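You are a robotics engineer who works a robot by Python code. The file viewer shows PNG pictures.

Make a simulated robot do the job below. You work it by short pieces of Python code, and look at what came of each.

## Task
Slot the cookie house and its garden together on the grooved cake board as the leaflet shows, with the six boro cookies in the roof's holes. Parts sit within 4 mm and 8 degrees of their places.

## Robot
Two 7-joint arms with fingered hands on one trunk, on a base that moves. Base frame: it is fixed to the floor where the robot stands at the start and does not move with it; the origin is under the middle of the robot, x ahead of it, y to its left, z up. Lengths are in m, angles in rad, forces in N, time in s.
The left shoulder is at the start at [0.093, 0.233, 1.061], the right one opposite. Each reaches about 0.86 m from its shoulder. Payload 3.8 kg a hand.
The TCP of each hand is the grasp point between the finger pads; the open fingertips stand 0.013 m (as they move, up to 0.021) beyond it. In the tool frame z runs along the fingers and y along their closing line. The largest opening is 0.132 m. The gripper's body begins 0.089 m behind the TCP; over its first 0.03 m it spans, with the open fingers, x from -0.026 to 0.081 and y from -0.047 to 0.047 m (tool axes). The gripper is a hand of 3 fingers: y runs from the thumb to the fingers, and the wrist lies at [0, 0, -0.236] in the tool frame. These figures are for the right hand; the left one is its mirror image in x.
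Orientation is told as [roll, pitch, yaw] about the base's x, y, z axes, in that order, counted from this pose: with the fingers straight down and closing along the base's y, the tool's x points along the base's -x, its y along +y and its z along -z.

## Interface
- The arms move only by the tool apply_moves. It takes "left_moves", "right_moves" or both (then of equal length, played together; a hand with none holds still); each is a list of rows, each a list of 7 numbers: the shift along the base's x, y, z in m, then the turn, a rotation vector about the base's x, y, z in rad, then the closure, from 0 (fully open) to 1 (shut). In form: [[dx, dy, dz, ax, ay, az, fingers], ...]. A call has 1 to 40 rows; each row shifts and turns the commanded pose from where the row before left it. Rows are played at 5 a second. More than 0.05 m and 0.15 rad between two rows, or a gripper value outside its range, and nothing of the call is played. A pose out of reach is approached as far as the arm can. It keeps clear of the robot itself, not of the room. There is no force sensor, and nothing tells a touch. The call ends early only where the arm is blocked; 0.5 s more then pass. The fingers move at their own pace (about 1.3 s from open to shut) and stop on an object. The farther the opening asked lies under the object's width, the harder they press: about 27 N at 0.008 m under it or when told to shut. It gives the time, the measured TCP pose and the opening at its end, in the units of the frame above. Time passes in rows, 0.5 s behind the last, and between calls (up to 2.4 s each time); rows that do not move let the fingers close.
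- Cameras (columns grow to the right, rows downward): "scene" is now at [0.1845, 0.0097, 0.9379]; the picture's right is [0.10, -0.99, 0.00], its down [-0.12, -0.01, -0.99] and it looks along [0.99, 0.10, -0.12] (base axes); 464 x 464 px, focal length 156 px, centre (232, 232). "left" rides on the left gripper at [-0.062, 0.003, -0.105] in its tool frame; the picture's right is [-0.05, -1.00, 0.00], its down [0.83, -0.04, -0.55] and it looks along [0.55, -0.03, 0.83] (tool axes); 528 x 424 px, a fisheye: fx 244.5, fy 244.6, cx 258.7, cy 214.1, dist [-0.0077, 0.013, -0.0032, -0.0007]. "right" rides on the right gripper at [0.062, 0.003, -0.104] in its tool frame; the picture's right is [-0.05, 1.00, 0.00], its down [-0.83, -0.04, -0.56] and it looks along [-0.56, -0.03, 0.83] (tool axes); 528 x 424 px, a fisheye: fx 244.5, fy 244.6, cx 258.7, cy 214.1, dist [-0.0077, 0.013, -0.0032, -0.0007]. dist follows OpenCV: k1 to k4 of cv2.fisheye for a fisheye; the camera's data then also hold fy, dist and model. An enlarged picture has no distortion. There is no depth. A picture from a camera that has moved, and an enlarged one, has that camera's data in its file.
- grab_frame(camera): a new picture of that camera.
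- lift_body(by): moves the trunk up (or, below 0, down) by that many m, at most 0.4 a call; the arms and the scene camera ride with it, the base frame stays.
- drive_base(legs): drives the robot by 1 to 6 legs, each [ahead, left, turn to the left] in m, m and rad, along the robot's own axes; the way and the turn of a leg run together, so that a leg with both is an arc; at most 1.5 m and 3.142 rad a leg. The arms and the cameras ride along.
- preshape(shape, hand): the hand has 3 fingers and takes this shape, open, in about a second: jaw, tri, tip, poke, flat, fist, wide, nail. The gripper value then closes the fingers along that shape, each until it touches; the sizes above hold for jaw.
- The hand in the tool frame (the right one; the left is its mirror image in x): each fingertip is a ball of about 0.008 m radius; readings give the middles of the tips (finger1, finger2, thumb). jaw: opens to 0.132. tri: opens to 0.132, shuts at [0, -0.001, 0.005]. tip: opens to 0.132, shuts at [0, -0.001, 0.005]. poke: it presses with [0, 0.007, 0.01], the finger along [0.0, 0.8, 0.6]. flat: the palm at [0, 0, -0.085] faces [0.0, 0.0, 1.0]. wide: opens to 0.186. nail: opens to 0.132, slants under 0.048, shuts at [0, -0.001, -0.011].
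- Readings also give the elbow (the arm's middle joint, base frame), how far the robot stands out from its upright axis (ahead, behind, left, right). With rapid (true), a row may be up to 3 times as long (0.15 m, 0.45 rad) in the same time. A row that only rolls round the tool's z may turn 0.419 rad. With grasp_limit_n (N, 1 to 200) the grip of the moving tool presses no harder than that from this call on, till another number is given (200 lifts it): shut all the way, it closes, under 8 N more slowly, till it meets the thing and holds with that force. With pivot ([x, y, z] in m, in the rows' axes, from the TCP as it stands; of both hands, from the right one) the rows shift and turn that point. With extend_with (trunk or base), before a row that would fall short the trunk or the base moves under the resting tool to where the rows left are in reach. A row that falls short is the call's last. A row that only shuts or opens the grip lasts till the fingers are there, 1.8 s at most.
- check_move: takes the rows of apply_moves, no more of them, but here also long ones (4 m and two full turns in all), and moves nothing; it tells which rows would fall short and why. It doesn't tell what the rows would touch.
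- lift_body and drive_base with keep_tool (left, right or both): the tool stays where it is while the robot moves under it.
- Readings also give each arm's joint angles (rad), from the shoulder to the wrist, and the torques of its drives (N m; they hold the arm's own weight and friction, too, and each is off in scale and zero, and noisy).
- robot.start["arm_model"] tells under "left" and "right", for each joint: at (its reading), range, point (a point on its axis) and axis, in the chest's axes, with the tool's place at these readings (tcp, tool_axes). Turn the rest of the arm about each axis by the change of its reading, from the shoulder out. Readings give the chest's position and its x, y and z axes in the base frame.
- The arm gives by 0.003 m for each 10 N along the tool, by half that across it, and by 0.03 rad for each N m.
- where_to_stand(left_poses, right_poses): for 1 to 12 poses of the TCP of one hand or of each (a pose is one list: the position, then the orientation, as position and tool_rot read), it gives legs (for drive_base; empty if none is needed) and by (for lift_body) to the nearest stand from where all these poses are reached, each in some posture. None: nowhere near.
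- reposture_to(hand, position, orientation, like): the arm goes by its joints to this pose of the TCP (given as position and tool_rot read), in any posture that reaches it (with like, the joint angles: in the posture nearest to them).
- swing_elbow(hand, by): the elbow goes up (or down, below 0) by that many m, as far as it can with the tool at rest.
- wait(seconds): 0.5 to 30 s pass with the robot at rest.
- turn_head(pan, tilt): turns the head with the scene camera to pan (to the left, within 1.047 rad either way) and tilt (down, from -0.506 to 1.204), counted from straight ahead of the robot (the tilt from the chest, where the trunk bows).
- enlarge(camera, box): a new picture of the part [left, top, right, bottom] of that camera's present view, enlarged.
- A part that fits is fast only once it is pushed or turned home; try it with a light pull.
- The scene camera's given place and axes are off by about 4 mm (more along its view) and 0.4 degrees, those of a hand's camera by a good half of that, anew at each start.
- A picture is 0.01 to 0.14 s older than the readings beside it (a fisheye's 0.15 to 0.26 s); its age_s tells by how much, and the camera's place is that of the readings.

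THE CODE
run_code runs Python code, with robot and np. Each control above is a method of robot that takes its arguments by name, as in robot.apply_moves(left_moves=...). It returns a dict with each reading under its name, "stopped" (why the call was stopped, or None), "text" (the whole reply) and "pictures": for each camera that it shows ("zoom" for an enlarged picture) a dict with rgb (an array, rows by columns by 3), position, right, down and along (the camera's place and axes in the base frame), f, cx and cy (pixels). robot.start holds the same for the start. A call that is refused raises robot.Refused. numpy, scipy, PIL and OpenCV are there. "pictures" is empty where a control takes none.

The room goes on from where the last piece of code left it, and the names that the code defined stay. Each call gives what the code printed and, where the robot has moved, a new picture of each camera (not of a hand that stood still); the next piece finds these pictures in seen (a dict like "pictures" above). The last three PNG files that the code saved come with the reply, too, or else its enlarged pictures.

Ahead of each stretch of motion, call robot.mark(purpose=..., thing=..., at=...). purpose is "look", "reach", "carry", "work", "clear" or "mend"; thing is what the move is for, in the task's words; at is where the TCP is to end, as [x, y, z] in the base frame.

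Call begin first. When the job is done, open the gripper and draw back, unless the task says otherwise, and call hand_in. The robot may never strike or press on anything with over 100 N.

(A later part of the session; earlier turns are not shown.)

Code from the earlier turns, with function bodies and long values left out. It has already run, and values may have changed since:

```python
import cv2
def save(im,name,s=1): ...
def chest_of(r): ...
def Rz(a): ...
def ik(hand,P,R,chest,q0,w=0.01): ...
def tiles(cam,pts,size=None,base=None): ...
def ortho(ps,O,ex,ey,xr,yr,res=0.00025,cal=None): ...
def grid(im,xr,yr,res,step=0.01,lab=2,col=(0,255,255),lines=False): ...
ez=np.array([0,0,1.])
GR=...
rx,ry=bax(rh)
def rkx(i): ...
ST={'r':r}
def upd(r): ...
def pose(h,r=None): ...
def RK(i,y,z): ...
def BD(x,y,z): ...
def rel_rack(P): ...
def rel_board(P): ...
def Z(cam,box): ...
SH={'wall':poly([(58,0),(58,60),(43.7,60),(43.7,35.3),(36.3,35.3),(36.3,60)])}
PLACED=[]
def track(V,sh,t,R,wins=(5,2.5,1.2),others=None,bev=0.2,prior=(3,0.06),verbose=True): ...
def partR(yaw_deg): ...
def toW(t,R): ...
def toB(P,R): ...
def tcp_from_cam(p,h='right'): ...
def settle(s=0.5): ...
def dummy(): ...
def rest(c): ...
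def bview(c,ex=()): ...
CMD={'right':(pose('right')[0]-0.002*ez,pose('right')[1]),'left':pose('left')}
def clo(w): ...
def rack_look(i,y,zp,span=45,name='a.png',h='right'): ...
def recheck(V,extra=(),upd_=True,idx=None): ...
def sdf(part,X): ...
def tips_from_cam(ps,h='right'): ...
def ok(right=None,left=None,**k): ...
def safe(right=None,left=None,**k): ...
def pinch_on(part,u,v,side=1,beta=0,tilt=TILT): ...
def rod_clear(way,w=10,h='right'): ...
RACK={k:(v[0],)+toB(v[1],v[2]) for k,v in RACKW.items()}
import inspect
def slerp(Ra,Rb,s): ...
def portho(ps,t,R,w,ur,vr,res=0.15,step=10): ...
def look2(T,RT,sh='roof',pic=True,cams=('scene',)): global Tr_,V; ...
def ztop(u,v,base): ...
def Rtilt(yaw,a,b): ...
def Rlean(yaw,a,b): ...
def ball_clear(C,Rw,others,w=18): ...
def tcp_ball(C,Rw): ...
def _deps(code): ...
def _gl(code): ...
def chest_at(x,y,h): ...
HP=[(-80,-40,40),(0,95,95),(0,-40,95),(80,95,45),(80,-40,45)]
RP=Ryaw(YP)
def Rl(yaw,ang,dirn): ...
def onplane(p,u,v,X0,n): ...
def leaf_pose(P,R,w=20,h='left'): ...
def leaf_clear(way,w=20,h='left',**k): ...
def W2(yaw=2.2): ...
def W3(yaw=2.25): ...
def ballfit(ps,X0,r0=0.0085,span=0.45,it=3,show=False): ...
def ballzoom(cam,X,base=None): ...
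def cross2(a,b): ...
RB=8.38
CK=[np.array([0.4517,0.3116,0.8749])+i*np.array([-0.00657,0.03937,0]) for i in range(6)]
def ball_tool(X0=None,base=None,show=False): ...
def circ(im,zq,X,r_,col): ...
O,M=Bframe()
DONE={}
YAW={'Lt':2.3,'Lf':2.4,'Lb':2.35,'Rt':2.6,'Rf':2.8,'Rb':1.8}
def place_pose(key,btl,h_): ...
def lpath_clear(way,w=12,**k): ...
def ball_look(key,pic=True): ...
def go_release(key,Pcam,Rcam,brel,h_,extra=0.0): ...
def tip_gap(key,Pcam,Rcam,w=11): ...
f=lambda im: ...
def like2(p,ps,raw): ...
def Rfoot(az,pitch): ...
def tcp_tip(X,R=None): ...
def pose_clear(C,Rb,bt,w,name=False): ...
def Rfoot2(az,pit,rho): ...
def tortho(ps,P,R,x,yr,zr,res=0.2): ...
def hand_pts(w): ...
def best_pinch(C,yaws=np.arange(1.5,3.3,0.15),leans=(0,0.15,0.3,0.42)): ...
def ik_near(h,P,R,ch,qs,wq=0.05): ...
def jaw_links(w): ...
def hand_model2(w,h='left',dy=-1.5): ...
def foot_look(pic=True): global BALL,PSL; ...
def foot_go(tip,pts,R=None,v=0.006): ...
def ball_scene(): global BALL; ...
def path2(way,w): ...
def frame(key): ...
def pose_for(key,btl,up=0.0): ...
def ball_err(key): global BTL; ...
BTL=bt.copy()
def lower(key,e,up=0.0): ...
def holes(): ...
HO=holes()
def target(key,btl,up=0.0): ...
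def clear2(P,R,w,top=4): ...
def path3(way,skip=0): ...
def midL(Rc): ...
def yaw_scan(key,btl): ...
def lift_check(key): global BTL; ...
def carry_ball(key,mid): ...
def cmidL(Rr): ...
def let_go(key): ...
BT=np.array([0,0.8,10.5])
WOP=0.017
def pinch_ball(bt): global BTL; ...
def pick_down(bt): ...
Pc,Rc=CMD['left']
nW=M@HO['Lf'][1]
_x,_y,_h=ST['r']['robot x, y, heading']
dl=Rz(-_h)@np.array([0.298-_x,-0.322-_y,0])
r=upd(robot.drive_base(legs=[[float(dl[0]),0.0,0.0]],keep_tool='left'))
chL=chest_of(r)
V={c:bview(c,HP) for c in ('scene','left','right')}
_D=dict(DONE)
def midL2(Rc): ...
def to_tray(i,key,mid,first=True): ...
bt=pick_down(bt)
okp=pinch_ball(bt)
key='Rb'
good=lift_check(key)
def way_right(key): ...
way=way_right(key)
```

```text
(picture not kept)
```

```python
safe(left=way); r=settle(); e,ps=ball_err(key)
a_,b_=track({'left':ps},'roof',PLACED[10][1],PLACED[10][2],(1.5,1.0),others=PLACED[:10],prior=(1,0.02)); print(np.round(a_-PLACED[10][1],2))
save(portho(ps,PLACED[10][1],PLACED[10][2],3*np.sign(PLACED[10][2][2,2]),(-68,68),(-4,90),0.12,step=5),'a.png')
```

```text
27 every row is in reach
left meas-cmd [-0.1 -0.2  1. ] [ 3. -2.  2.] w 0.0055 q [ 1.86  0.11 -1.73  0.61 -1.35  1.91  0.89] 
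in hand [-0.7  0.8 10.9] 29 w 0.0061 | err along y, up slope, normal [-3.1 -0.5  9.3] tilt 0.2
left n 69 inl 67 mad 0.05 | sd [0.11 0.12 0.17 0.32 0.4  0.19]
[ 0.4  -0.26  0.89]
at 443 s; pictures: scene, left, a.png
```

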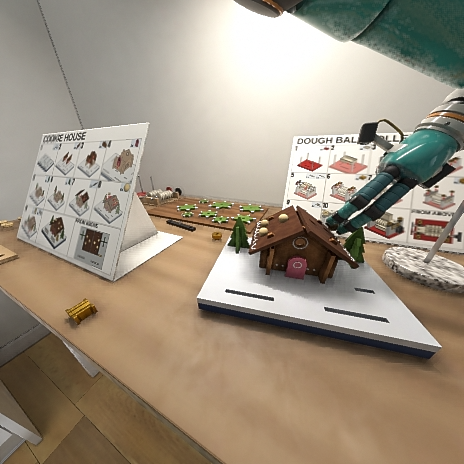

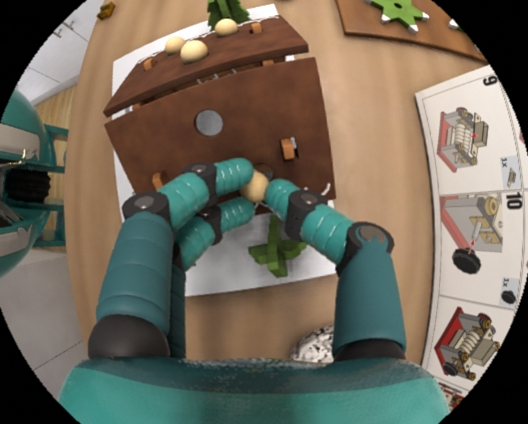

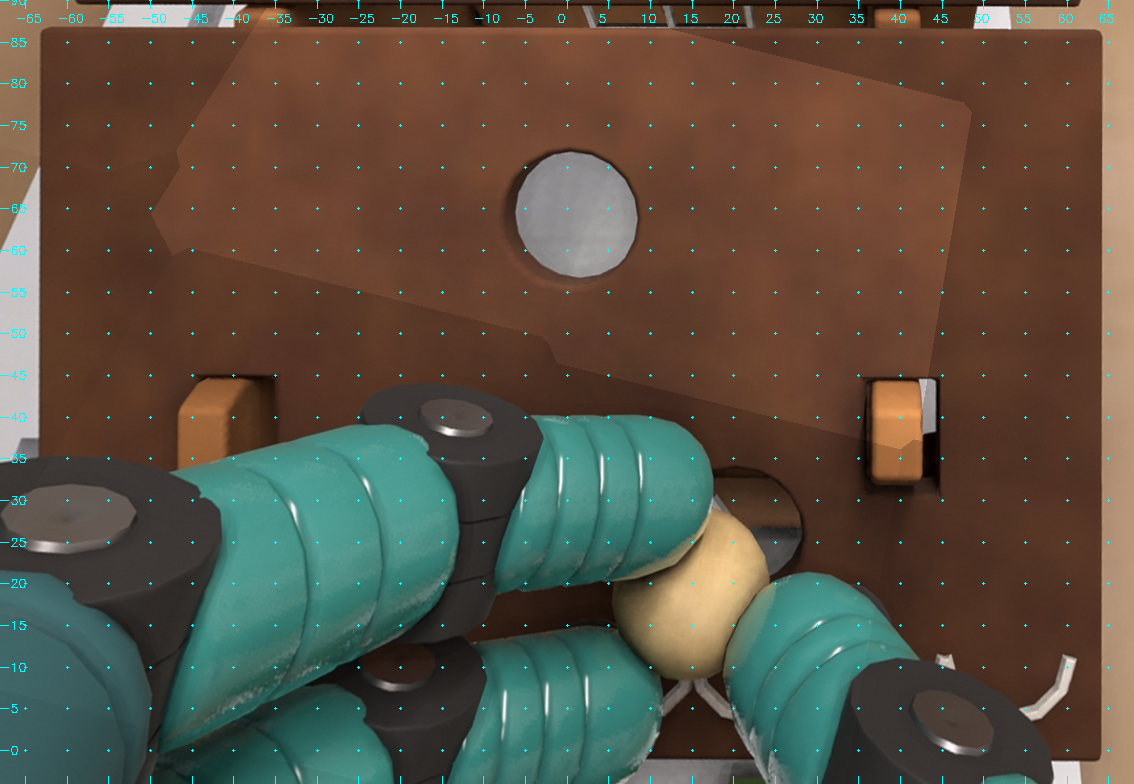

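```python
old=target(key,BTL); PLACED[10]=('roof',0.5*(a_+PLACED[10][1])+[0,0.3,0],slerp(PLACED[10][2],b_,0.5)); _h=holes(); HO.update({k_:v_ for k_,v_ in _h.items() if k_[0]=='R'})
e=e+old-target(key,BTL); print(np.round(e,1))
lower(key,e,0.4); e,ps=ball_err(key); save(Z('left',[195,130,315,250]),'a.png',1.3)
```

```text
[ 5.2 -3.2  6.9]
left meas-cmd [-1.6  0.   0.4] [ 2. -2.  1.] w 0.0066 q [ 1.85  0.13 -1.73  0.64 -1.35  1.9   0.9 ] 
in hand [-0.7  0.7 10.9] 26 w 0.0066 | err along y, up slope, normal [-0.1  0.3  0.4] tilt 0.7
at 444 s; pictures: scene, left, a.png
```

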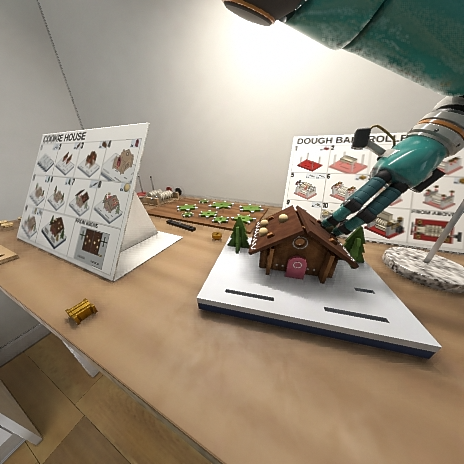

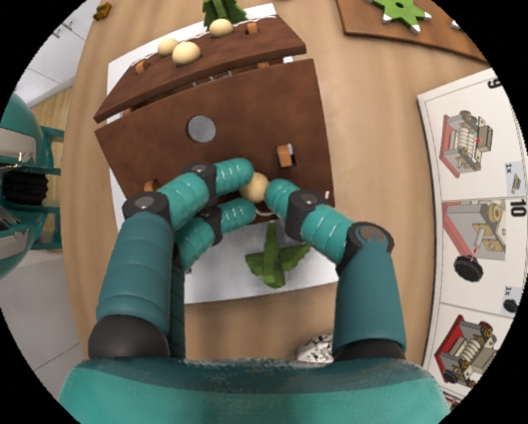

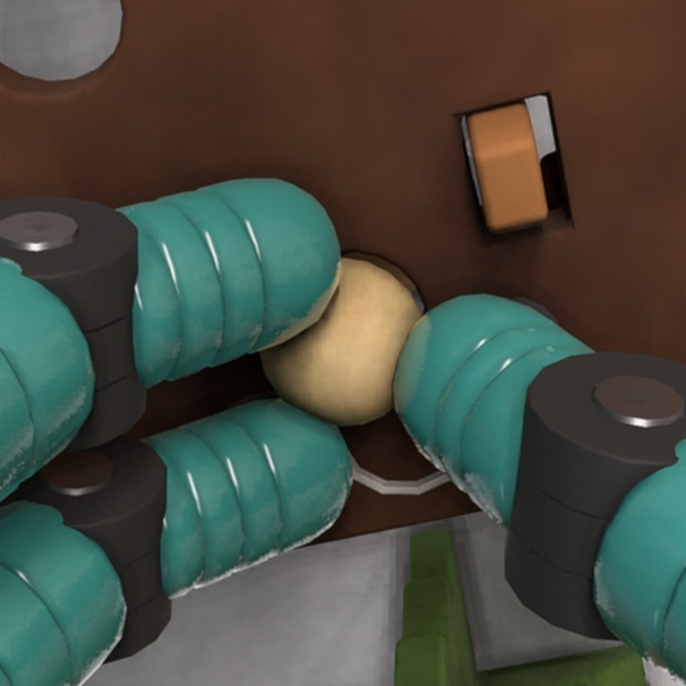

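```python
def midR(Rc):
    Rm_=Rl(2.1,0.0,0); y_=rel_board(CMD['left'][0])[1]
    return [(BD(0,y_-8,140),slerp(Rc,Rm_,0.45),None,0.045),(np.array([0.64,-0.11,1.03]),slerp(W2()[1],Rm_,0.7),None,0.048),(*W2(),None,0.048),(*W3(),None,0.048)]
def to_tray(i,key,mid):
    Pc,Rc=CMD['left']; nW=M@HO[key][1]; Phv=CK[i]-RP@BT/1000+0.022*ez+np.array([-0.001,0.0,0])
    way=[(Pc+0.008*nW,None,None,0.006),(Pc+0.012*nW+0.022*ez,None,None,0.02)]+[(w_[0],w_[1],clo(WOP),w_[3]) for w_ in mid(Rc)]+[(Phv+np.array([0.008,-0.045,0.025]),RP,None,0.048),(Phv+0.008*ez,RP,None,0.03),(Phv,RP,None,0.01)]
    pc=path3(way,2); print(pc,rod_clear(way,h='left')); assert pc[0][0]>4 and pc[1][0]>20
    robot.mark(purpose='reach',thing='boro cookie',at=list(CK[i]-RP@BT/1000))
    safe(left=way); r=settle()
    bt,X,ni=ball_tool(CK[i],show=True); print(np.round(bt,2),np.round(X,4),ni,r['left_fingertips']); assert ni>30 and np.linalg.norm(X-CK[i])<0.006
    return bt
if let_go(key):
    bt=to_tray(4,key,midR); bt=pick_down(bt); okp=pinch_ball(bt); print(okp); save(Z('left',[195,130,315,250]),'a.png',1.3)
```

```text
left meas-cmd [-1.9 -0.2  0.5] [ 0. -0.  0.] w 0.0109 q [ 1.85  0.13 -1.73  0.64 -1.35  1.9   0.9 ] 
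0.0113 [[-0.0126, 0.0139, 0.0052], [0.0124, 0.0115, 0.0042], [0.0, -0.0147, 0.0038]]
cookie - seat (y, up slope, normal) [ 0.5  0.1 -0.2] 47
((11.8, 'Rb:f1d'), (36, 'tp')) 60
28 every row is in reach
left meas-cmd [-0.8  0.4 -1.2] [ 1.  1. -4.] w 0.0159 q [ 1.91  2.19 -2.53  1.04 -0.99  1.13 -0.29] 
[-0.65 -1.18 31.58] [0.4237 0.4693 0.8744] 67 [[-0.0118, 0.016, 0.0059], [0.0126, 0.0164, 0.0051], [0.0004, -0.017, 0.0039]]
left meas-cmd [-1.2 -0.9  0.2] [ 2. -1. -1.] w 0.0159 q [ 1.63  2.04 -2.58  1.03 -0.61  0.98 -0.44] 
before closing [ 0.13  0.42 10.68] 67
left meas-cmd [-1.4 -0.8  0.4] [ 2. -1. -1.] w 0.0065 q [ 1.63  2.04 -2.58  1.03 -0.61  0.98 -0.44] 
closed [ 0.24  0.76 10.47] 38 0.0072 [[-0.012, 0.0099, 0.0048], [0.012, 0.0113, 0.0047], [-0.0003, -0.0122, 0.0035]]
True
at 455 s; pictures: scene, left, a.png
```

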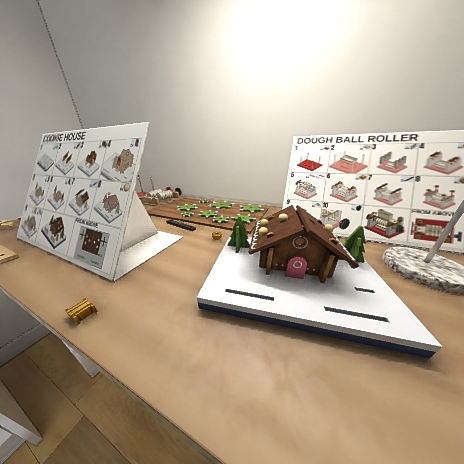

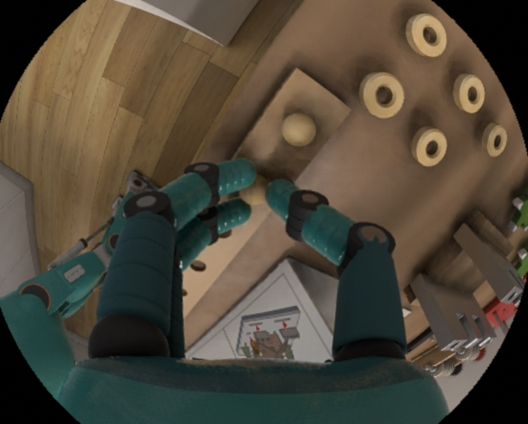

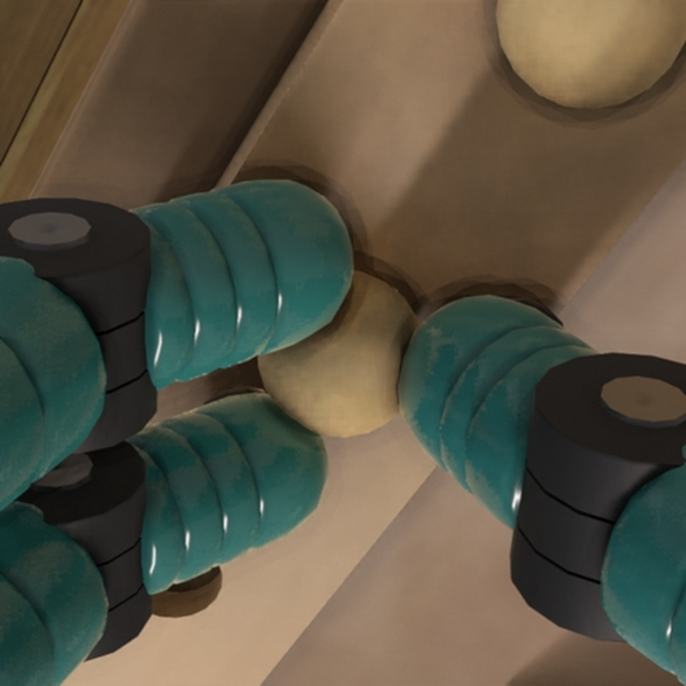

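```python
key='Rf'; good=lift_check(key); print(good)
if good:
    way=way_right(key); pc=path3(way); print(pc,rod_clear(way,h='left'))
    assert pc[0][0]>4 and pc[1][0]>20 and ok(left=way+[(*pose_for(key,BTL,0),None,0.01),(*pose_for(key,BTL,12),None,0.01)])
    safe(left=way); r=settle(); e,ps=ball_err(key)
    lower(key,e,0.4); e,ps=ball_err(key)
save(Z('left',[195,130,315,250]),'a.png',1.3)
```

```text
left meas-cmd [-1.3  0.2  0.5] [ 3.  0. -1.] w 0.0067 q [ 1.52  2.06 -2.45  1.05 -0.62  1.   -0.43] 
lifted [ 0.36  1.17 10.83] 34 0.0067
True
((9.0, 'gable3:f2d'), (39, 'tp')) 83
30 every row is in reach
27 every row is in reach
left meas-cmd [-0.3  0.7  0.7] [-2.  2. -1.] w 0.0063 q [ 1.93  0.2  -1.8   0.91 -1.19  1.83  2.38] 
in hand [ 0.4  1.2 11.1] 26 w 0.0063 | err along y, up slope, normal [-3.  -3.2  9.1] tilt 0.4
left meas-cmd [-0.3 -0.1  0.1] [-2.  2. -1.] w 0.0063 q [ 1.92  0.22 -1.8   0.94 -1.19  1.81  2.39] 
in hand [ 0.4  1.2 11.1] 27 w 0.0063 | err along y, up slope, normal [-0.2  0.2  1. ] tilt 0.3
at 465 s; pictures: scene, left, a.png
```

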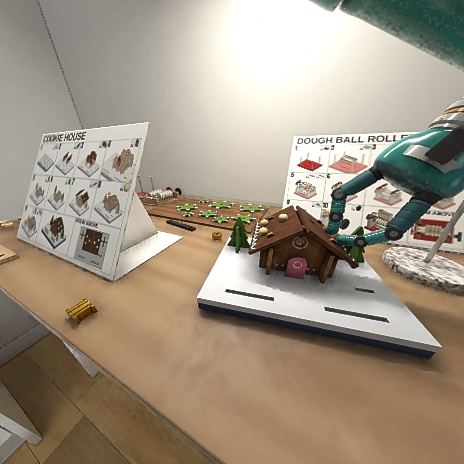

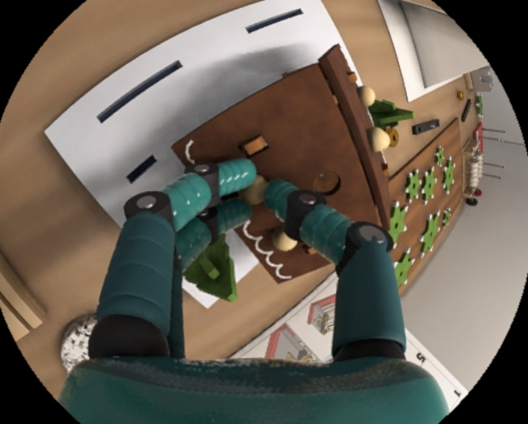

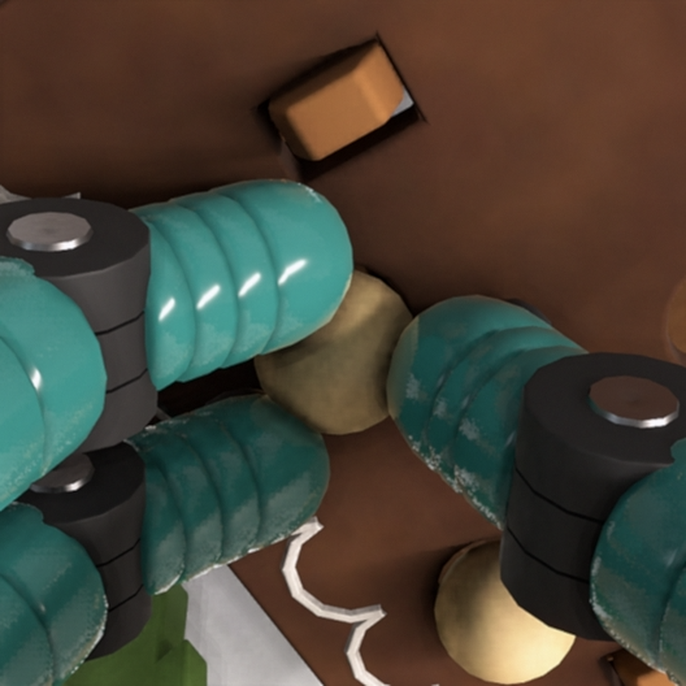

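```python
if let_go(key):
    bt=to_tray(5,key,midR); bt=pick_down(bt); okp=pinch_ball(bt); print(okp); save(Z('left',[195,130,315,250]),'a.png',1.3)
```

```text
left meas-cmd [-0.4 -0.3  0.1] [-2.  2. -2.] w 0.0115 q [ 1.92  0.22 -1.8   0.94 -1.19  1.81  2.39] 
0.012 [[-0.0119, 0.0134, 0.005], [0.0111, 0.0142, 0.0048], [-0.0006, -0.0146, 0.0041]]
cookie - seat (y, up slope, normal) [-0.3  0.3  0.7] 53
((10.2, 'Rf:f1d'), (36, 'tp')) 84
31 every row is in reach
left meas-cmd [-1.4  1.2  0.7] [-0.  5.  1.] w 0.0155 q [ 1.19  1.83 -2.58  0.72 -0.04  1.12 -0.74] 
[ 0.41 -1.18 32.77] [0.4194 0.5088 0.8746] 66 [[-0.0125, 0.0161, 0.0059], [0.0116, 0.0162, 0.0049], [0.0006, -0.0167, 0.0042]]
left meas-cmd [ 0.3 -0.1  0.3] [1. 3. 1.] w 0.0159 q [ 1.02  1.76 -2.51  0.7   0.08  1.1  -0.77] 
before closing [-1.    0.37 10.19] 64
left meas-cmd [-1.1  0.8  1.1] [-0.  4.  1.] w 0.0051 q [ 1.03  1.76 -2.52  0.7   0.07  1.1  -0.77] 
closed [-1.09  0.52 10.45] 41 0.0056 [[-0.0123, 0.012, 0.0064], [0.0122, 0.0091, 0.005], [-0.0005, -0.0128, 0.0031]]
True
at 477 s; pictures: scene, left, a.png
```

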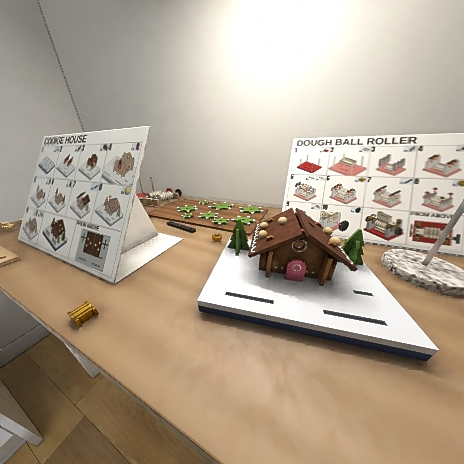

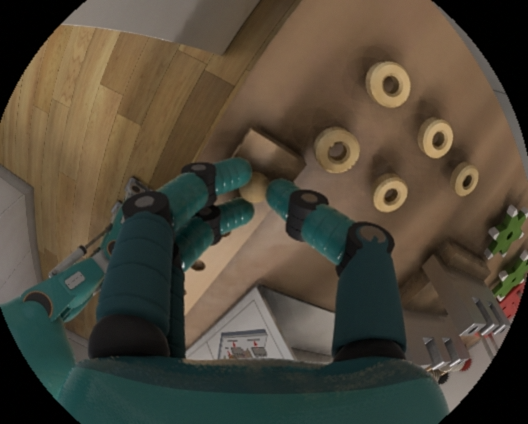

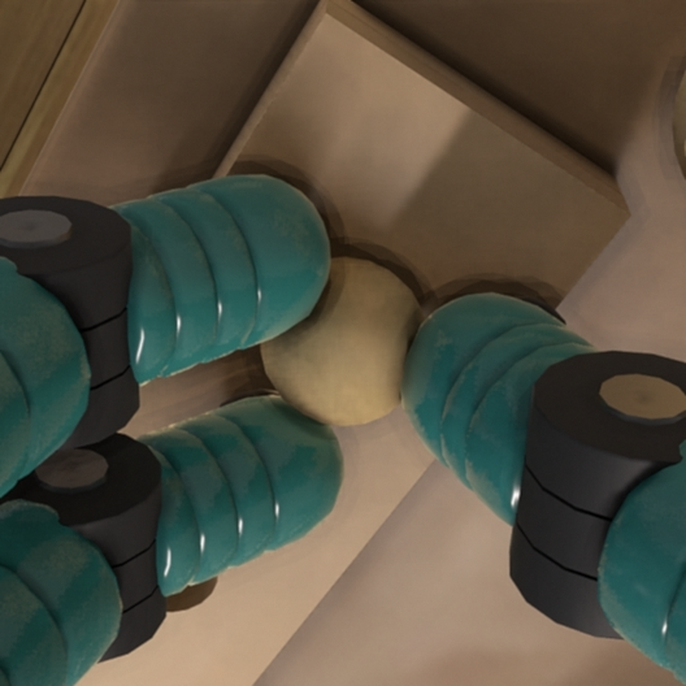

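```python
key='Rt'; good=lift_check(key); print(good)
if good:
    way=way_right(key); way[5]=(BD(-12,HO[key][0][1]-12,142),)+way[5][1:]; pc=path3(way); print(pc,rod_clear(way,h='left'))
    assert pc[0][0]>4 and pc[1][0]>20 and ok(left=way+[(*pose_for(key,BTL,0),None,0.01),(*pose_for(key,BTL,12),None,0.01)])
    safe(left=way); r=settle(); e,ps=ball_err(key)
    lower(key,e,0.3); e,ps=ball_err(key)
save(Z('left',[195,130,315,250]),'a.png',1.3)
```

```text
left meas-cmd [-0.  -1.1 -0.9] [-0.  4.  1.] w 0.0055 q [ 1.08  1.78 -2.52  0.72  0.02  1.1  -0.75] 
lifted [-0.93  0.81 10.91] 39 0.0038
False
at 478 s; pictures: scene, left, a.png
```

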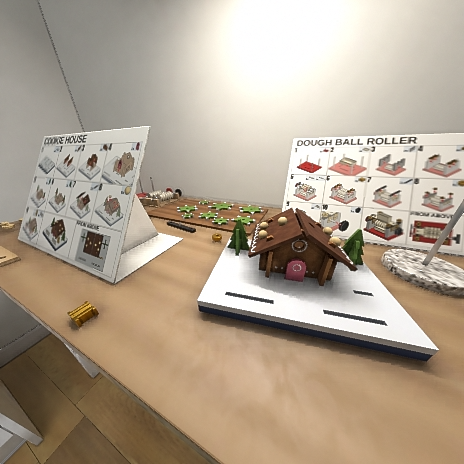

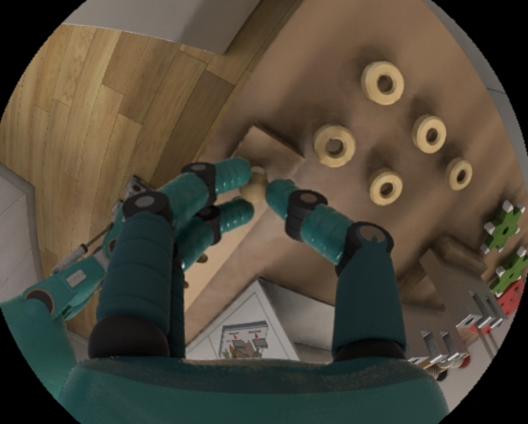

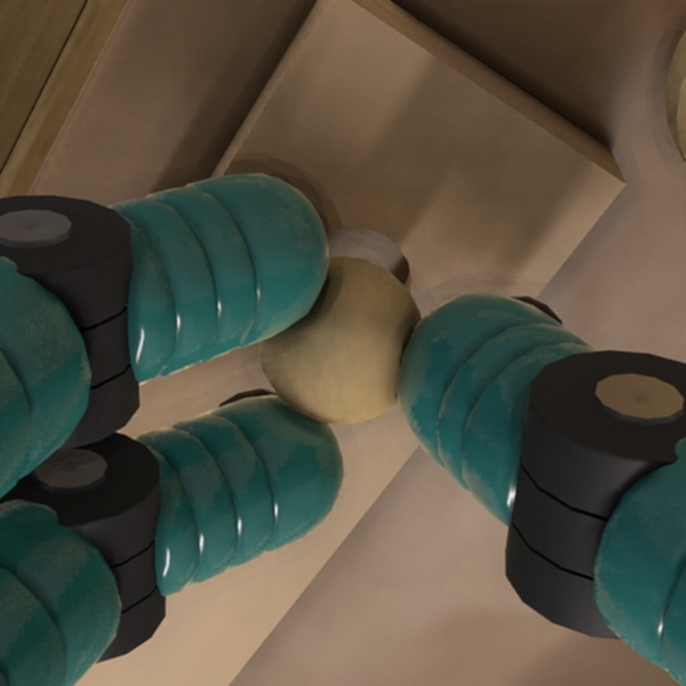

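```python
bt,X,ni=ball_tool(); print(np.round(bt,2),ni,ST['r']['left_fingertips'])
if abs(bt[2]-10.9)<0.5:
    BTL=bt.copy()
    way=way_right(key); way[5]=(BD(-12,HO[key][0][1]-12,142),)+way[5][1:]; pc=path3(way); print(pc,rod_clear(way,h='left'))
    assert pc[0][0]>4 and pc[1][0]>20 and ok(left=way+[(*pose_for(key,BTL,0),None,0.01),(*pose_for(key,BTL,12),None,0.01)])
    safe(left=way); r=settle(); e,ps=ball_err(key)
    lower(key,e,0.3); e,ps=ball_err(key)
save(Z('left',[195,130,315,250]),'a.png',1.3)
```

```text
[-0.91  0.81 10.97] 39 [[-0.0123, 0.012, 0.0064], [0.0122, 0.0091, 0.005], [0.0005, -0.0121, 0.0047]]
((10.4, 'roof10:f1d'), (39, 'tp')) 104
29 every row is in reach
26 every row is in reach
left meas-cmd [-0.9 -0.3 -0.6] [0. 2. 2.] w 0.0043 q [ 1.92  0.3  -1.78  0.98 -1.22  1.84  1.64] 
in hand [-0.8  0.7 11.3] 29 w 0.0043 | err along y, up slope, normal [-4.7 -3.   8.9] tilt 0.5
left meas-cmd [-0.8 -0.8  0. ] [-1. -0. -1.] w 0.0031 q [ 1.9   0.31 -1.79  1.   -1.23  1.82  1.64] 
ball fit odd [-2.8417  0.6664  8.6485] 18
in hand [-0.8  0.7 11.3] 18 w 0.0029 | err along y, up slope, normal [0.7 0.1 0.8] tilt 0.5
at 486 s; pictures: scene, left, a.png
```

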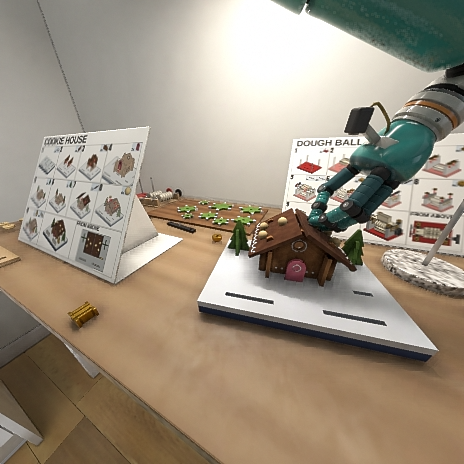

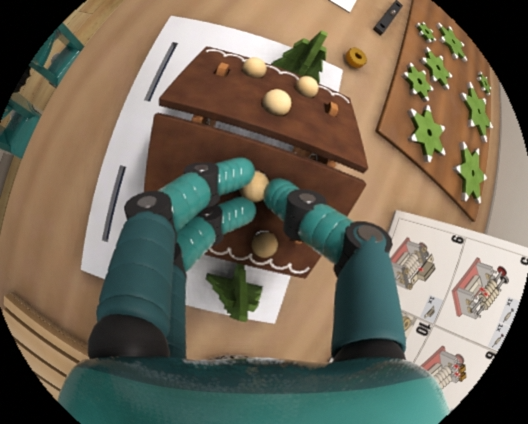

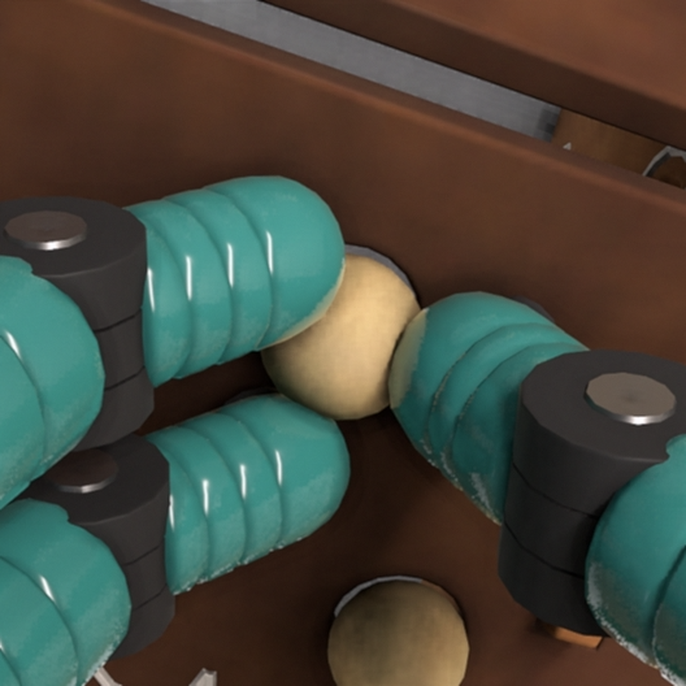

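```python
print(let_go(key)); print(DONE.keys())
```

```text
left meas-cmd [-0.9 -0.7 -0.4] [-1. -0. -1.] w 0.0148 q [ 1.9   0.31 -1.79  1.   -1.23  1.82  1.64] 
0.0138 [[-0.0117, 0.0141, 0.0051], [0.012, 0.0132, 0.0046], [0.0003, -0.0157, 0.0035]]
cookie - seat (y, up slope, normal) [-0.2  2.6  3.8] 39
False
dict_keys(['Lt', 'Lb', 'Lf', 'Rb', 'Rf'])
at 488 s; pictures: scene, left, a.png
```

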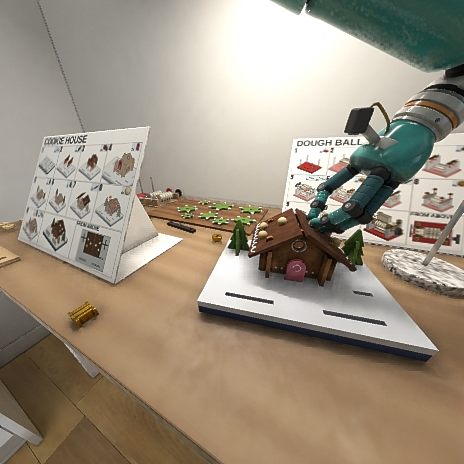

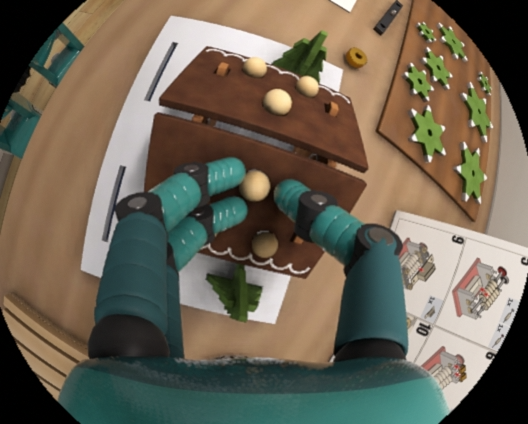

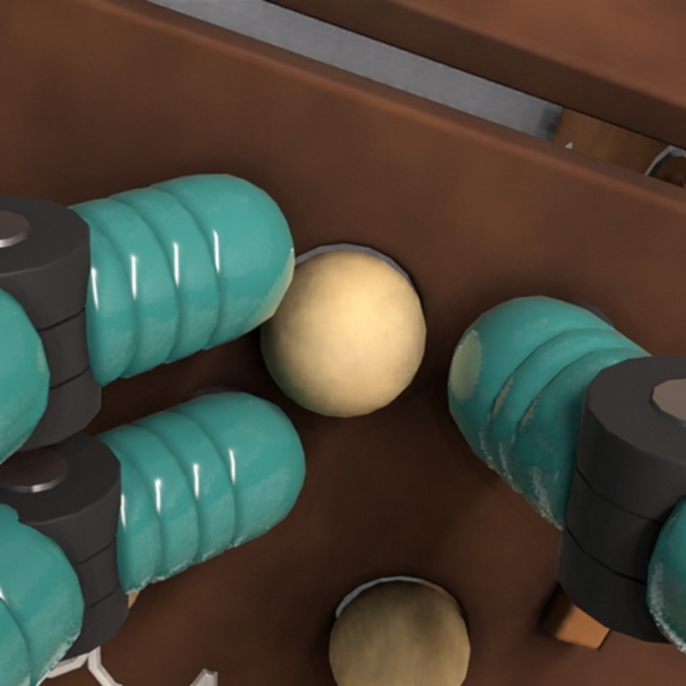

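```python
DONE['Rt']=HO['Rt'][0]
Pc,Rc=CMD['left']; nW=M@HO['Rt'][1]; PK=(np.array([0.575,-0.03,1.035]),Rl(2.2,0.3,0.5))
way=[(Pc+0.008*nW,None,None,0.006),(Pc+0.014*nW+0.022*ez,None,None,0.02),(BD(-20,10,150),slerp(Rc,PK[1],0.4),clo(0.04),0.04),(PK[0],PK[1],clo(0.11),0.045)]
pc=path3(way,2); print(pc); assert pc[0][0]>4 and pc[1][0]>15
robot.mark(purpose='clear',thing='boro cookie',at=list(PK[0]))
safe(left=way)
robot.mark(purpose='look',thing='fences',at=list(CMD['right'][0]))
r=upd(robot.turn_head(pan=-0.2,tilt=0.45)); r=settle()
V={c:bview(c,HP) for c in ('scene','left')}
for k_ in DONE:
    o_=[]
    for c in V:
        f_=ballfit(V[c],BD(*HO[k_][0]),RB/1000)
        if f_: X=BD(*HO[k_][0]); o_.append((c,np.round(M.T@(f_[0]+f_[1]*((X-f_[0])@f_[1])-X)*1000,1).tolist(),f_[3]))
    print(k_,o_)
dummy()
```

```text
((10.8, 'Rt:f1d'), (19, 'tp'))
12 every row is in reach
left meas-cmd [ 1.1 -1.9 -3. ] [-3. -4.  1.] w 0.1052 q [ 1.93  1.77 -1.73  2.26 -1.01  1.46  1.44] 
Lt [('scene', [0.1, 0.1, 0.1], 46), ('left', [-0.1, 0.6, 0.2], 49)]
Lb [('scene', [0.3, -0.1, -0.5], 42), ('left', [-0.4, 0.4, -0.3], 72)]
Lf [('scene', [0.4, -0.1, -0.5], 44), ('left', [-0.4, 0.4, -0.4], 72)]
Rb [('scene', [-0.9, 0.1, 0.0], 40), ('left', [-280.1, -106.6, -98.4], 4)]
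Rf [('scene', [-0.7, 0.2, 0.3], 39), ('left', [-0.2, 1.1, 0.1], 24)]
Rt [('scene', [-0.9, 0.1, 0.2], 49), ('left', [0.5, -1.9, -0.0], 17)]
at 493 s; pictures: scene, left, a.png
```

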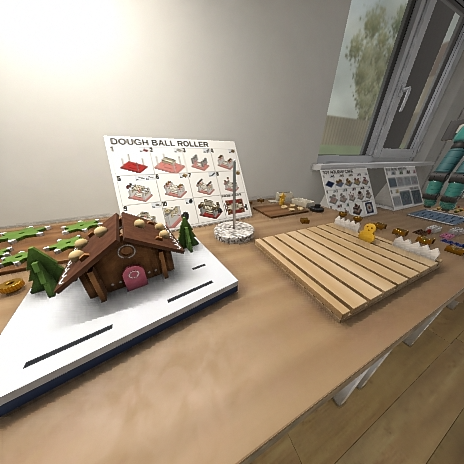

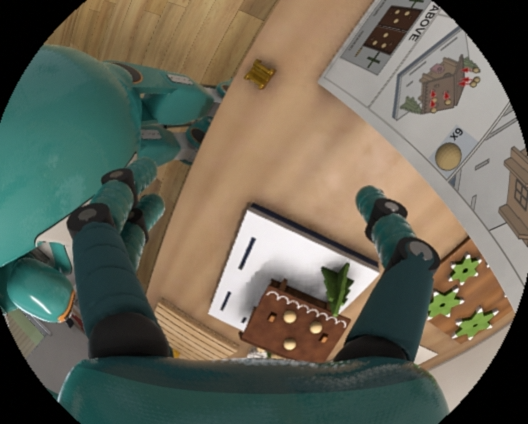

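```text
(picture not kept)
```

```python
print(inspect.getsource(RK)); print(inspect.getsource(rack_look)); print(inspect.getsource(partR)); print(np.round(SH['fence'],1).tolist()); print(np.round(SH['man'],1).tolist())
pts=[RK(7,0,0),RK(7,230,0),RK(7,0,30),RK(7,230,30),RK(6,114,50)]
print(np.round(pts,3))
ps=tiles('scene',pts,base=rest('scene'))
def rortho(ps,i,dx,yr,zr,res=0.12):
    yr=(yr[0]/1000,yr[1]/1000); zr=(zr[0]/1000,zr[1]/1000)
    return grid(ortho(ps,RK(i,0,0)+dx/1000*rx,ry,ez,yr,zr,res/1000),yr,zr,res/1000,step=0.005,lab=2)
a=rortho(ps,7,-3,(-4,86),(-8,36)); b_=rortho(ps,7,-3,(143,233),(-8,36)); c=rortho(ps,6,-3,(84,146),(-8,80-8+8),0.12)
ab=np.vstack([a,b_]); H=max(ab.shape[0],c.shape[0]); f=lambda im: np.pad(im,((0,H-im.shape[0]),(0,6),(0,0)))
save(np.hstack([f(ab),f(c)]),'a.png')
```

```text
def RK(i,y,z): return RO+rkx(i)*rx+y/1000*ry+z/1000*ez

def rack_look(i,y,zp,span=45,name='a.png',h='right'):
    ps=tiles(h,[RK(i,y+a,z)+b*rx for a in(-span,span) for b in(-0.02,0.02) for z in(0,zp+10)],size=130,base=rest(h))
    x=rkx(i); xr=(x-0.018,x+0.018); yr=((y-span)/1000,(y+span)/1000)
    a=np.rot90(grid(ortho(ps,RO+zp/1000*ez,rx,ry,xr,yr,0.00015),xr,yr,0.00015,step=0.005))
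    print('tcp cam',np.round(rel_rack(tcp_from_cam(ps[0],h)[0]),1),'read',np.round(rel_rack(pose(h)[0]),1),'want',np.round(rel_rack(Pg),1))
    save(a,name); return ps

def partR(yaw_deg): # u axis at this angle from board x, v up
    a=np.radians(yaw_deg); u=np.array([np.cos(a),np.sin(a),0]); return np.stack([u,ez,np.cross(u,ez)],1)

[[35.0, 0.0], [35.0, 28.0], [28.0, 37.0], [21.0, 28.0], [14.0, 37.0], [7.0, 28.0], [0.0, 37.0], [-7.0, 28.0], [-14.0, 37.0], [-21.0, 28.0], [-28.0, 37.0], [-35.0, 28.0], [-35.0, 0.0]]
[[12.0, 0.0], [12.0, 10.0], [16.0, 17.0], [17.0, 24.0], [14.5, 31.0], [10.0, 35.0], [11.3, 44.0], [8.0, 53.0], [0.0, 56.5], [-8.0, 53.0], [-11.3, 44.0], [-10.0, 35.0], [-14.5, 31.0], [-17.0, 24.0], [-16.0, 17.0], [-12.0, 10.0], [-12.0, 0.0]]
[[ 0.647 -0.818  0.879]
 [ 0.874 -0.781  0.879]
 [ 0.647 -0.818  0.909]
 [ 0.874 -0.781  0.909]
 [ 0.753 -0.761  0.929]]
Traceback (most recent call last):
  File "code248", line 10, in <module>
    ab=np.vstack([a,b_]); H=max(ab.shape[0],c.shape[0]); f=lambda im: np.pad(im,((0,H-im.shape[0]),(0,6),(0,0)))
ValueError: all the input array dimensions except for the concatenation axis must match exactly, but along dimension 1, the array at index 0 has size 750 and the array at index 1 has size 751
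at 493 s; pictures: 5630_zoom.png, 5631_zoom.png
```

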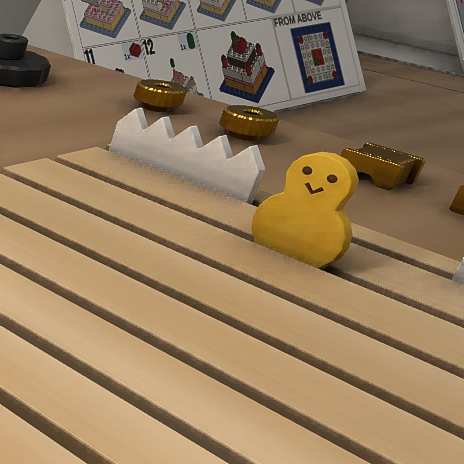

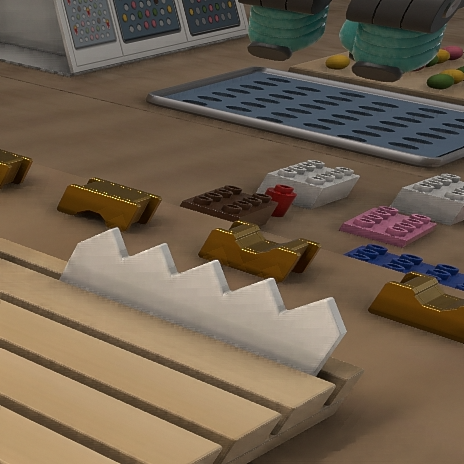

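```python
ab=np.vstack([a[:,:750],b_[:,:750]]); H=max(ab.shape[0],c.shape[0]); f=lambda im: np.pad(im,((0,H-im.shape[0]),(0,6),(0,0)))
save(np.hstack([f(ab),f(c)]),'a.png')
for k_,v_ in RACK.items(): print(k_,np.round(rel_rack(toW(v_[1],v_[2])[0]),1))
print(GR)
```

```text
man [251.3 114.5 -10. ]
f1 [290.3  41.  -10. ]
f2 [290.3 188.  -10. ]
{'wallL': [-43, 30, 3.35, 58.7], 'wallR': [43, 30, 3.35, 58.7], 'treeL': [-107, 50, 3.35, 26.72], 'treeR': [107, 50, 3.35, 26.72], 'door': [0, -23, 14.74, 3.35], 'man': [100, -30, 12.74, 3.35], 'fenceL': [-68, -78, 35.74, 3.35], 'fenceR': [68, -78, 35.74, 3.35], 'board': [0, 0, 140, 100]}
at 493 s; pictures: a.png
```

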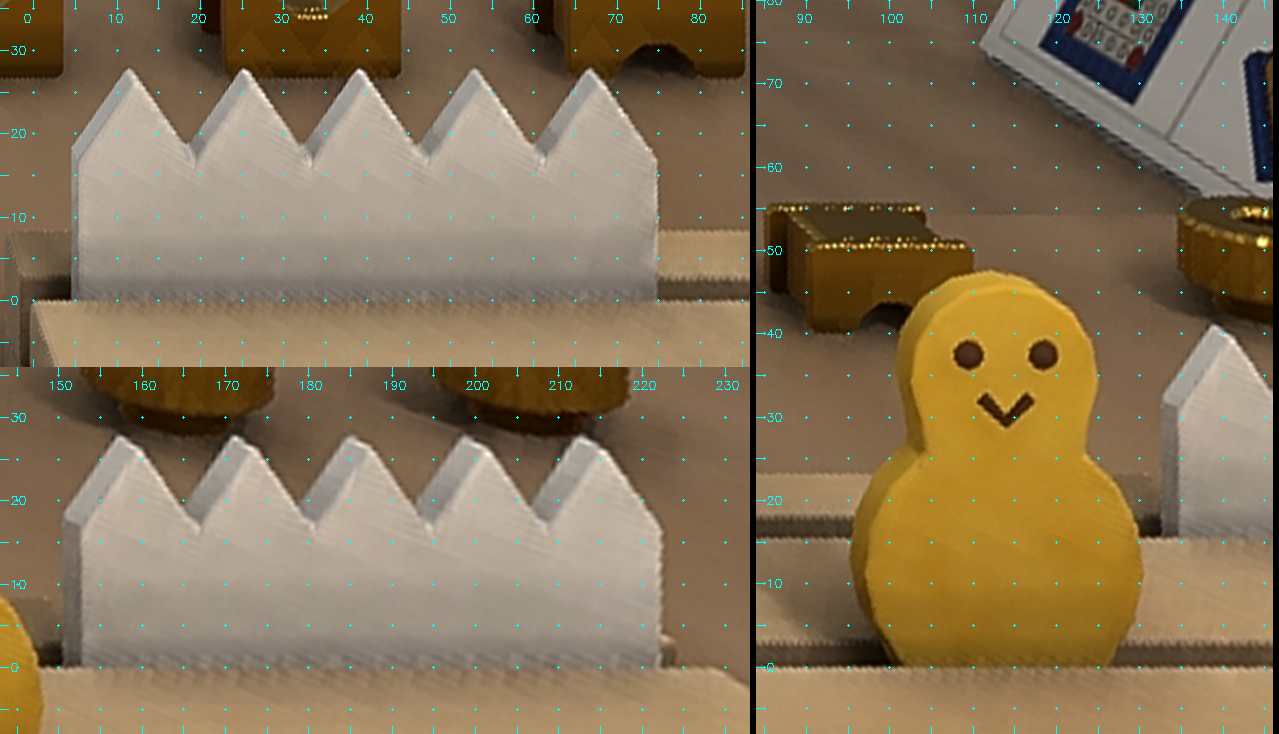

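```python
SH['fence']=np.array([[35,0],[35,26.]]+[p_ for k_ in range(5) for p_ in ([28-14*k_,36.],[21-14*k_,26.])]+[[-35,0]],float)
_r=[[12,0],[12,9.5],[14.6,13.5],[16.2,18],[16.7,22.5],[16,27],[13.8,31.5],[9.9,35.2],[10.2,39],[11,44.5],[10.2,49],[7.8,52.7],[4.2,55],[0,55.8]]
SH['man']=np.array(_r+[[-a_,b_] for a_,b_ in _r[-2::-1]],float)
for k_,dy in (('f1',-0.7),('f2',-0.2),('man',-0.6)): sh,t_,R_=RACK[k_]; RACK[k_]=(sh,t_+dy*R_[:,0],R_)
def clearR(P,R,w,parts,floor=0,top=3):
    nm,X,rad=hand_model2(w,dy=0); yt=w/2+8.6
    X=np.vstack([X*[-1,1,1]]+[[[x_+dx,s_*(yt+3.5),12.5]] for x_,s_ in ((12,1),(-12,1),(0,-1)) for dx in (-3,3)]); rad=np.r_[rad,[2.8]*6]; nm=nm+['nail']*6
    Pb,Rb=toB(P,R); W=Pb+X@Rb.T; res={}
    for j,p_ in enumerate(parts): d=sdf(p_,W)-rad; i=np.argmin(d); res[f'{p_[0]}{j}:{nm[i]}']=round(float(d[i]),1)
    for kk,c_ in DONE.items(): d=np.linalg.norm(W-c_,axis=1)-RB-rad; i=np.argmin(d); res[f'{kk}:{nm[i]}']=round(float(d[i]),1)
    d=W[:,2]-rad-floor; i=np.argmin(d); res['floor:'+nm[i]]=round(float(d[i]),1)
    return sorted(res.items(),key=lambda x:x[1])[:top]
RT=partR(180); TG={'f1':np.array([-68,-78,-10.]),'f2':np.array([68,-78,-10.]),'man':np.array([100,-30,-10.])}
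for k_,sg in (('f1',1),('f2',-1)):
    for u0,bt_ in ((14,10),(14,15),(15.5,15),(15.5,20),(17,12)):
        P_,R_=pinch_on(('fence',TG[k_],RT),sg*u0,24.8,side=1,beta=np.radians(sg*bt_))
        print(k_,u0,bt_,clearR(P_,R_,6,PLACED),clearR(P_,R_,14,PLACED,top=1),'up 10',clearR(P_+0.01*ez,R_,14,PLACED,top=1),'up 25',clearR(P_+0.025*ez,R_,14,PLACED,top=1))
for u0 in (0,-1.5):
    P_,R_=pinch_on(('man',TG['man'],RT),u0,23,side=1); pp=PLACED+[('fence',TG['f2'],RT)]
    print('man',u0,clearR(P_,R_,14,pp),[clearR(P_+z_*ez,R_,14,pp,top=1) for z_ in (0.01,0.02,0.03,0.04)])
```

```text
f1 14 10 [('roof9:tm', 2.0), ('floor:nail', 2.0), ('gable3:tp', 25.9)] [('roof9:tm', 0.7)] up 10 [('roof9:tm', 3.3)] up 25 [('roof9:td', 10.1)]
f1 14 15 [('floor:nail', 1.2), ('roof9:tm', 4.2), ('gable3:tp', 28.6)] [('floor:nail', 1.5)] up 10 [('roof9:tm', 4.7)] up 25 [('roof9:td', 10.5)]
f1 15.5 15 [('floor:nail', 1.2), ('roof9:tm', 5.5), ('gable3:tp', 29.9)] [('floor:nail', 1.5)] up 10 [('roof9:tm', 5.9)] up 25 [('roof9:td', 11.1)]
f1 15.5 20 [('floor:nail', 0.1), ('roof9:tm', 7.9), ('gable3:tp', 32.7)] [('floor:nail', 0.4)] up 10 [('roof9:tm', 7.5)] up 25 [('roof9:td', 11.6)]
f1 17 12 [('floor:nail', 1.9), ('roof9:tm', 5.5), ('gable3:tp', 29.5)] [('floor:nail', 1.7)] up 10 [('roof9:tm', 6.1)] up 25 [('roof9:td', 11.6)]
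f2 14 10 [('floor:nail', 2.0), ('roof10:tm', 2.3), ('gable3:tp', 25.3)] [('roof10:tm', 0.8)] up 10 [('roof10:tm', 4.3)] up 25 [('roof10:td', 11.6)]
f2 14 15 [('floor:nail', 1.2), ('roof10:tm', 4.3), ('gable3:tp', 28.1)] [('floor:nail', 1.5)] up 10 [('roof10:tm', 5.5)] up 25 [('roof10:td', 11.8)]
f2 15.5 15 [('floor:nail', 1.2), ('roof10:tm', 5.5), ('gable3:tp', 29.4)] [('floor:nail', 1.5)] up 10 [('roof10:tm', 6.5)] up 25 [('roof10:td', 12.4)]
f2 15.5 20 [('floor:nail', 0.1), ('roof10:tm', 7.7), ('gable3:tp', 32.2)] [('floor:nail', 0.4)] up 10 [('roof10:tm', 7.9)] up 25 [('roof10:td', 12.7)]
f2 17 12 [('floor:nail', 1.9), ('roof10:tm', 5.5), ('gable3:tp', 28.9)] [('floor:nail', 1.7)] up 10 [('roof10:tm', 6.8)] up 25 [('roof10:td', 12.8)]
man 0 [('floor:nail', 0.3), ('fence11:f1d', 10.0), ('treeL6:tp', 11.5)] [[('floor:nail', 10.3)], [('roof10:f1d', 11.2)], [('roof10:f1d', 8.8)], [('roof10:f1d', 11.7)]]
man -1.5 [('floor:nail', 0.3), ('fence11:f1d', 10.1), ('treeL6:tp', 11.3)] [[('floor:nail', 10.3)], [('roof10:f1d', 12.1)], [('roof10:f1d', 9.7)], [('roof10:f1d', 12.5)]]
at 493 s; pictures: none, as the robot has not moved
```

```python
PIN={'f1':(16,26,np.radians(13)),'f2':(-16,26,np.radians(-13)),'man':(0,25,0.0)}
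def pinch_rack(k_): u_,v_,b_=PIN[k_]; return pinch_on(RACK[k_],u_,v_,side=1,beta=b_)
Pg,Rg=pinch_rack('f1'); Phv=Pg+0.026*ez
PK=(np.array([0.535,0.035,1.025]),Rl(2.2,0.36,0.6)); print(leaf_pose(*PK,105))
Pt,Rt=pinch_on(('fence',TG['f1'],RT),*PIN['f1'][:2],side=1,beta=PIN['f1'][2])
way=[(Phv+0.012*ez,Rg,clo(0.018),0.025),(Phv,Rg,None,0.008)]
print(clearR(Pg,Rg,18,[RACK['man'],RACK['f2']],floor=-6))
robot.mark(purpose='reach',thing='fence',at=list(Pg))
safe(right=way,left=[(PK[0],PK[1],None,0.02)]); r=settle()
ps=rack_look(7,40.3,20,span=48)
```

```text
(28, 'tp')
[('floor:nail', 2.8), ('man0:f1m', 19.9), ('fence1:f1d', 77.0)]
5 every row is in reach
left meas-cmd [-0.3  0.4  0.2] [-0. -0. -3.] w 0.1092 q [ 1.86  2.03 -1.75  2.26 -1.02  1.55  1.19] 
right meas-cmd [-1.9  0.5 -1.2] [3. 3. 0.] w 0.0182 q [ 1.8   1.38 -2.1   1.38 -1.04  1.32  1.49] 
tcp cam [290.4  56.2  46.2] read [288.5  55.   45.2] want [289.5  57.2  20. ]
at 495 s; pictures: scene, right, left, a.png
```

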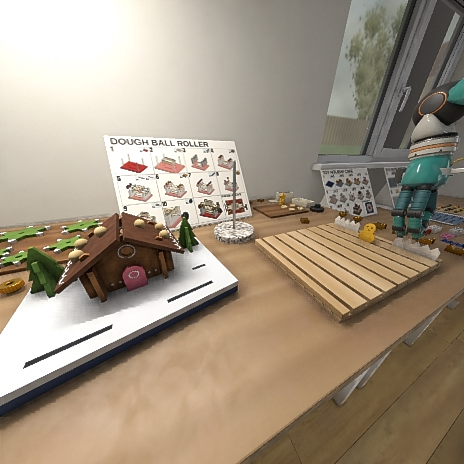

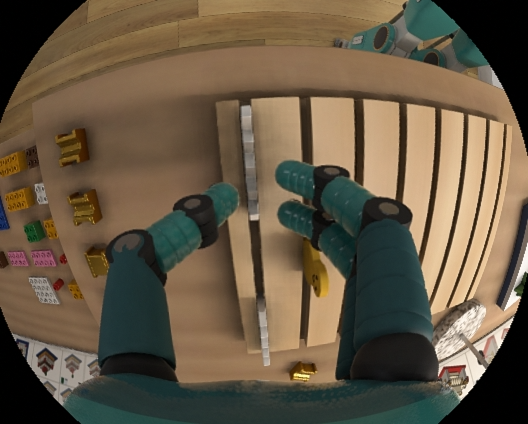

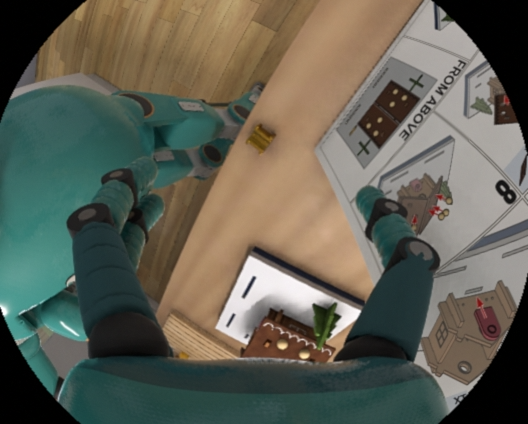

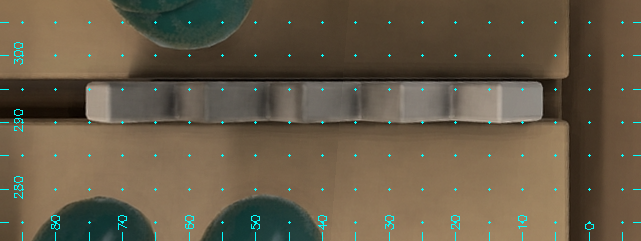

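```python
def tips_rack(ps_r,i):
    Pc_,Rc_=tcp_from_cam(ps_r[0]); tips=tips_from_cam(ps_r); xr_=[rel_rack(t_) for t_ in tips]; print('tips by hand camera',np.round(xr_,1).tolist())
    ps=tiles('scene',tips+[RK(i,xr_[0][1],0)],base=rest('scene')); y0=0.5*(xr_[0][1]+xr_[1][1]); dx=xr_[0][0]-rkx(i)*1000
    im=rortho(ps,i,dx,(round(y0-35),round(y0+35)),(-5,60),0.1)
    for t_ in xr_[:2]: cv2.circle(im,(int((t_[1]-round(y0-35))/0.1),int((60-t_[2])/0.1)),80,(255,255,0),1,cv2.LINE_AA)
    save(im,'a.png')
tips_rack(ps,7)
```

```text
tips by hand camera [[272.6, 43.7, 45.5], [272.6, 67.1, 40.0], [308.0, 55.0, 40.8]]
at 495 s; pictures: a.png
```

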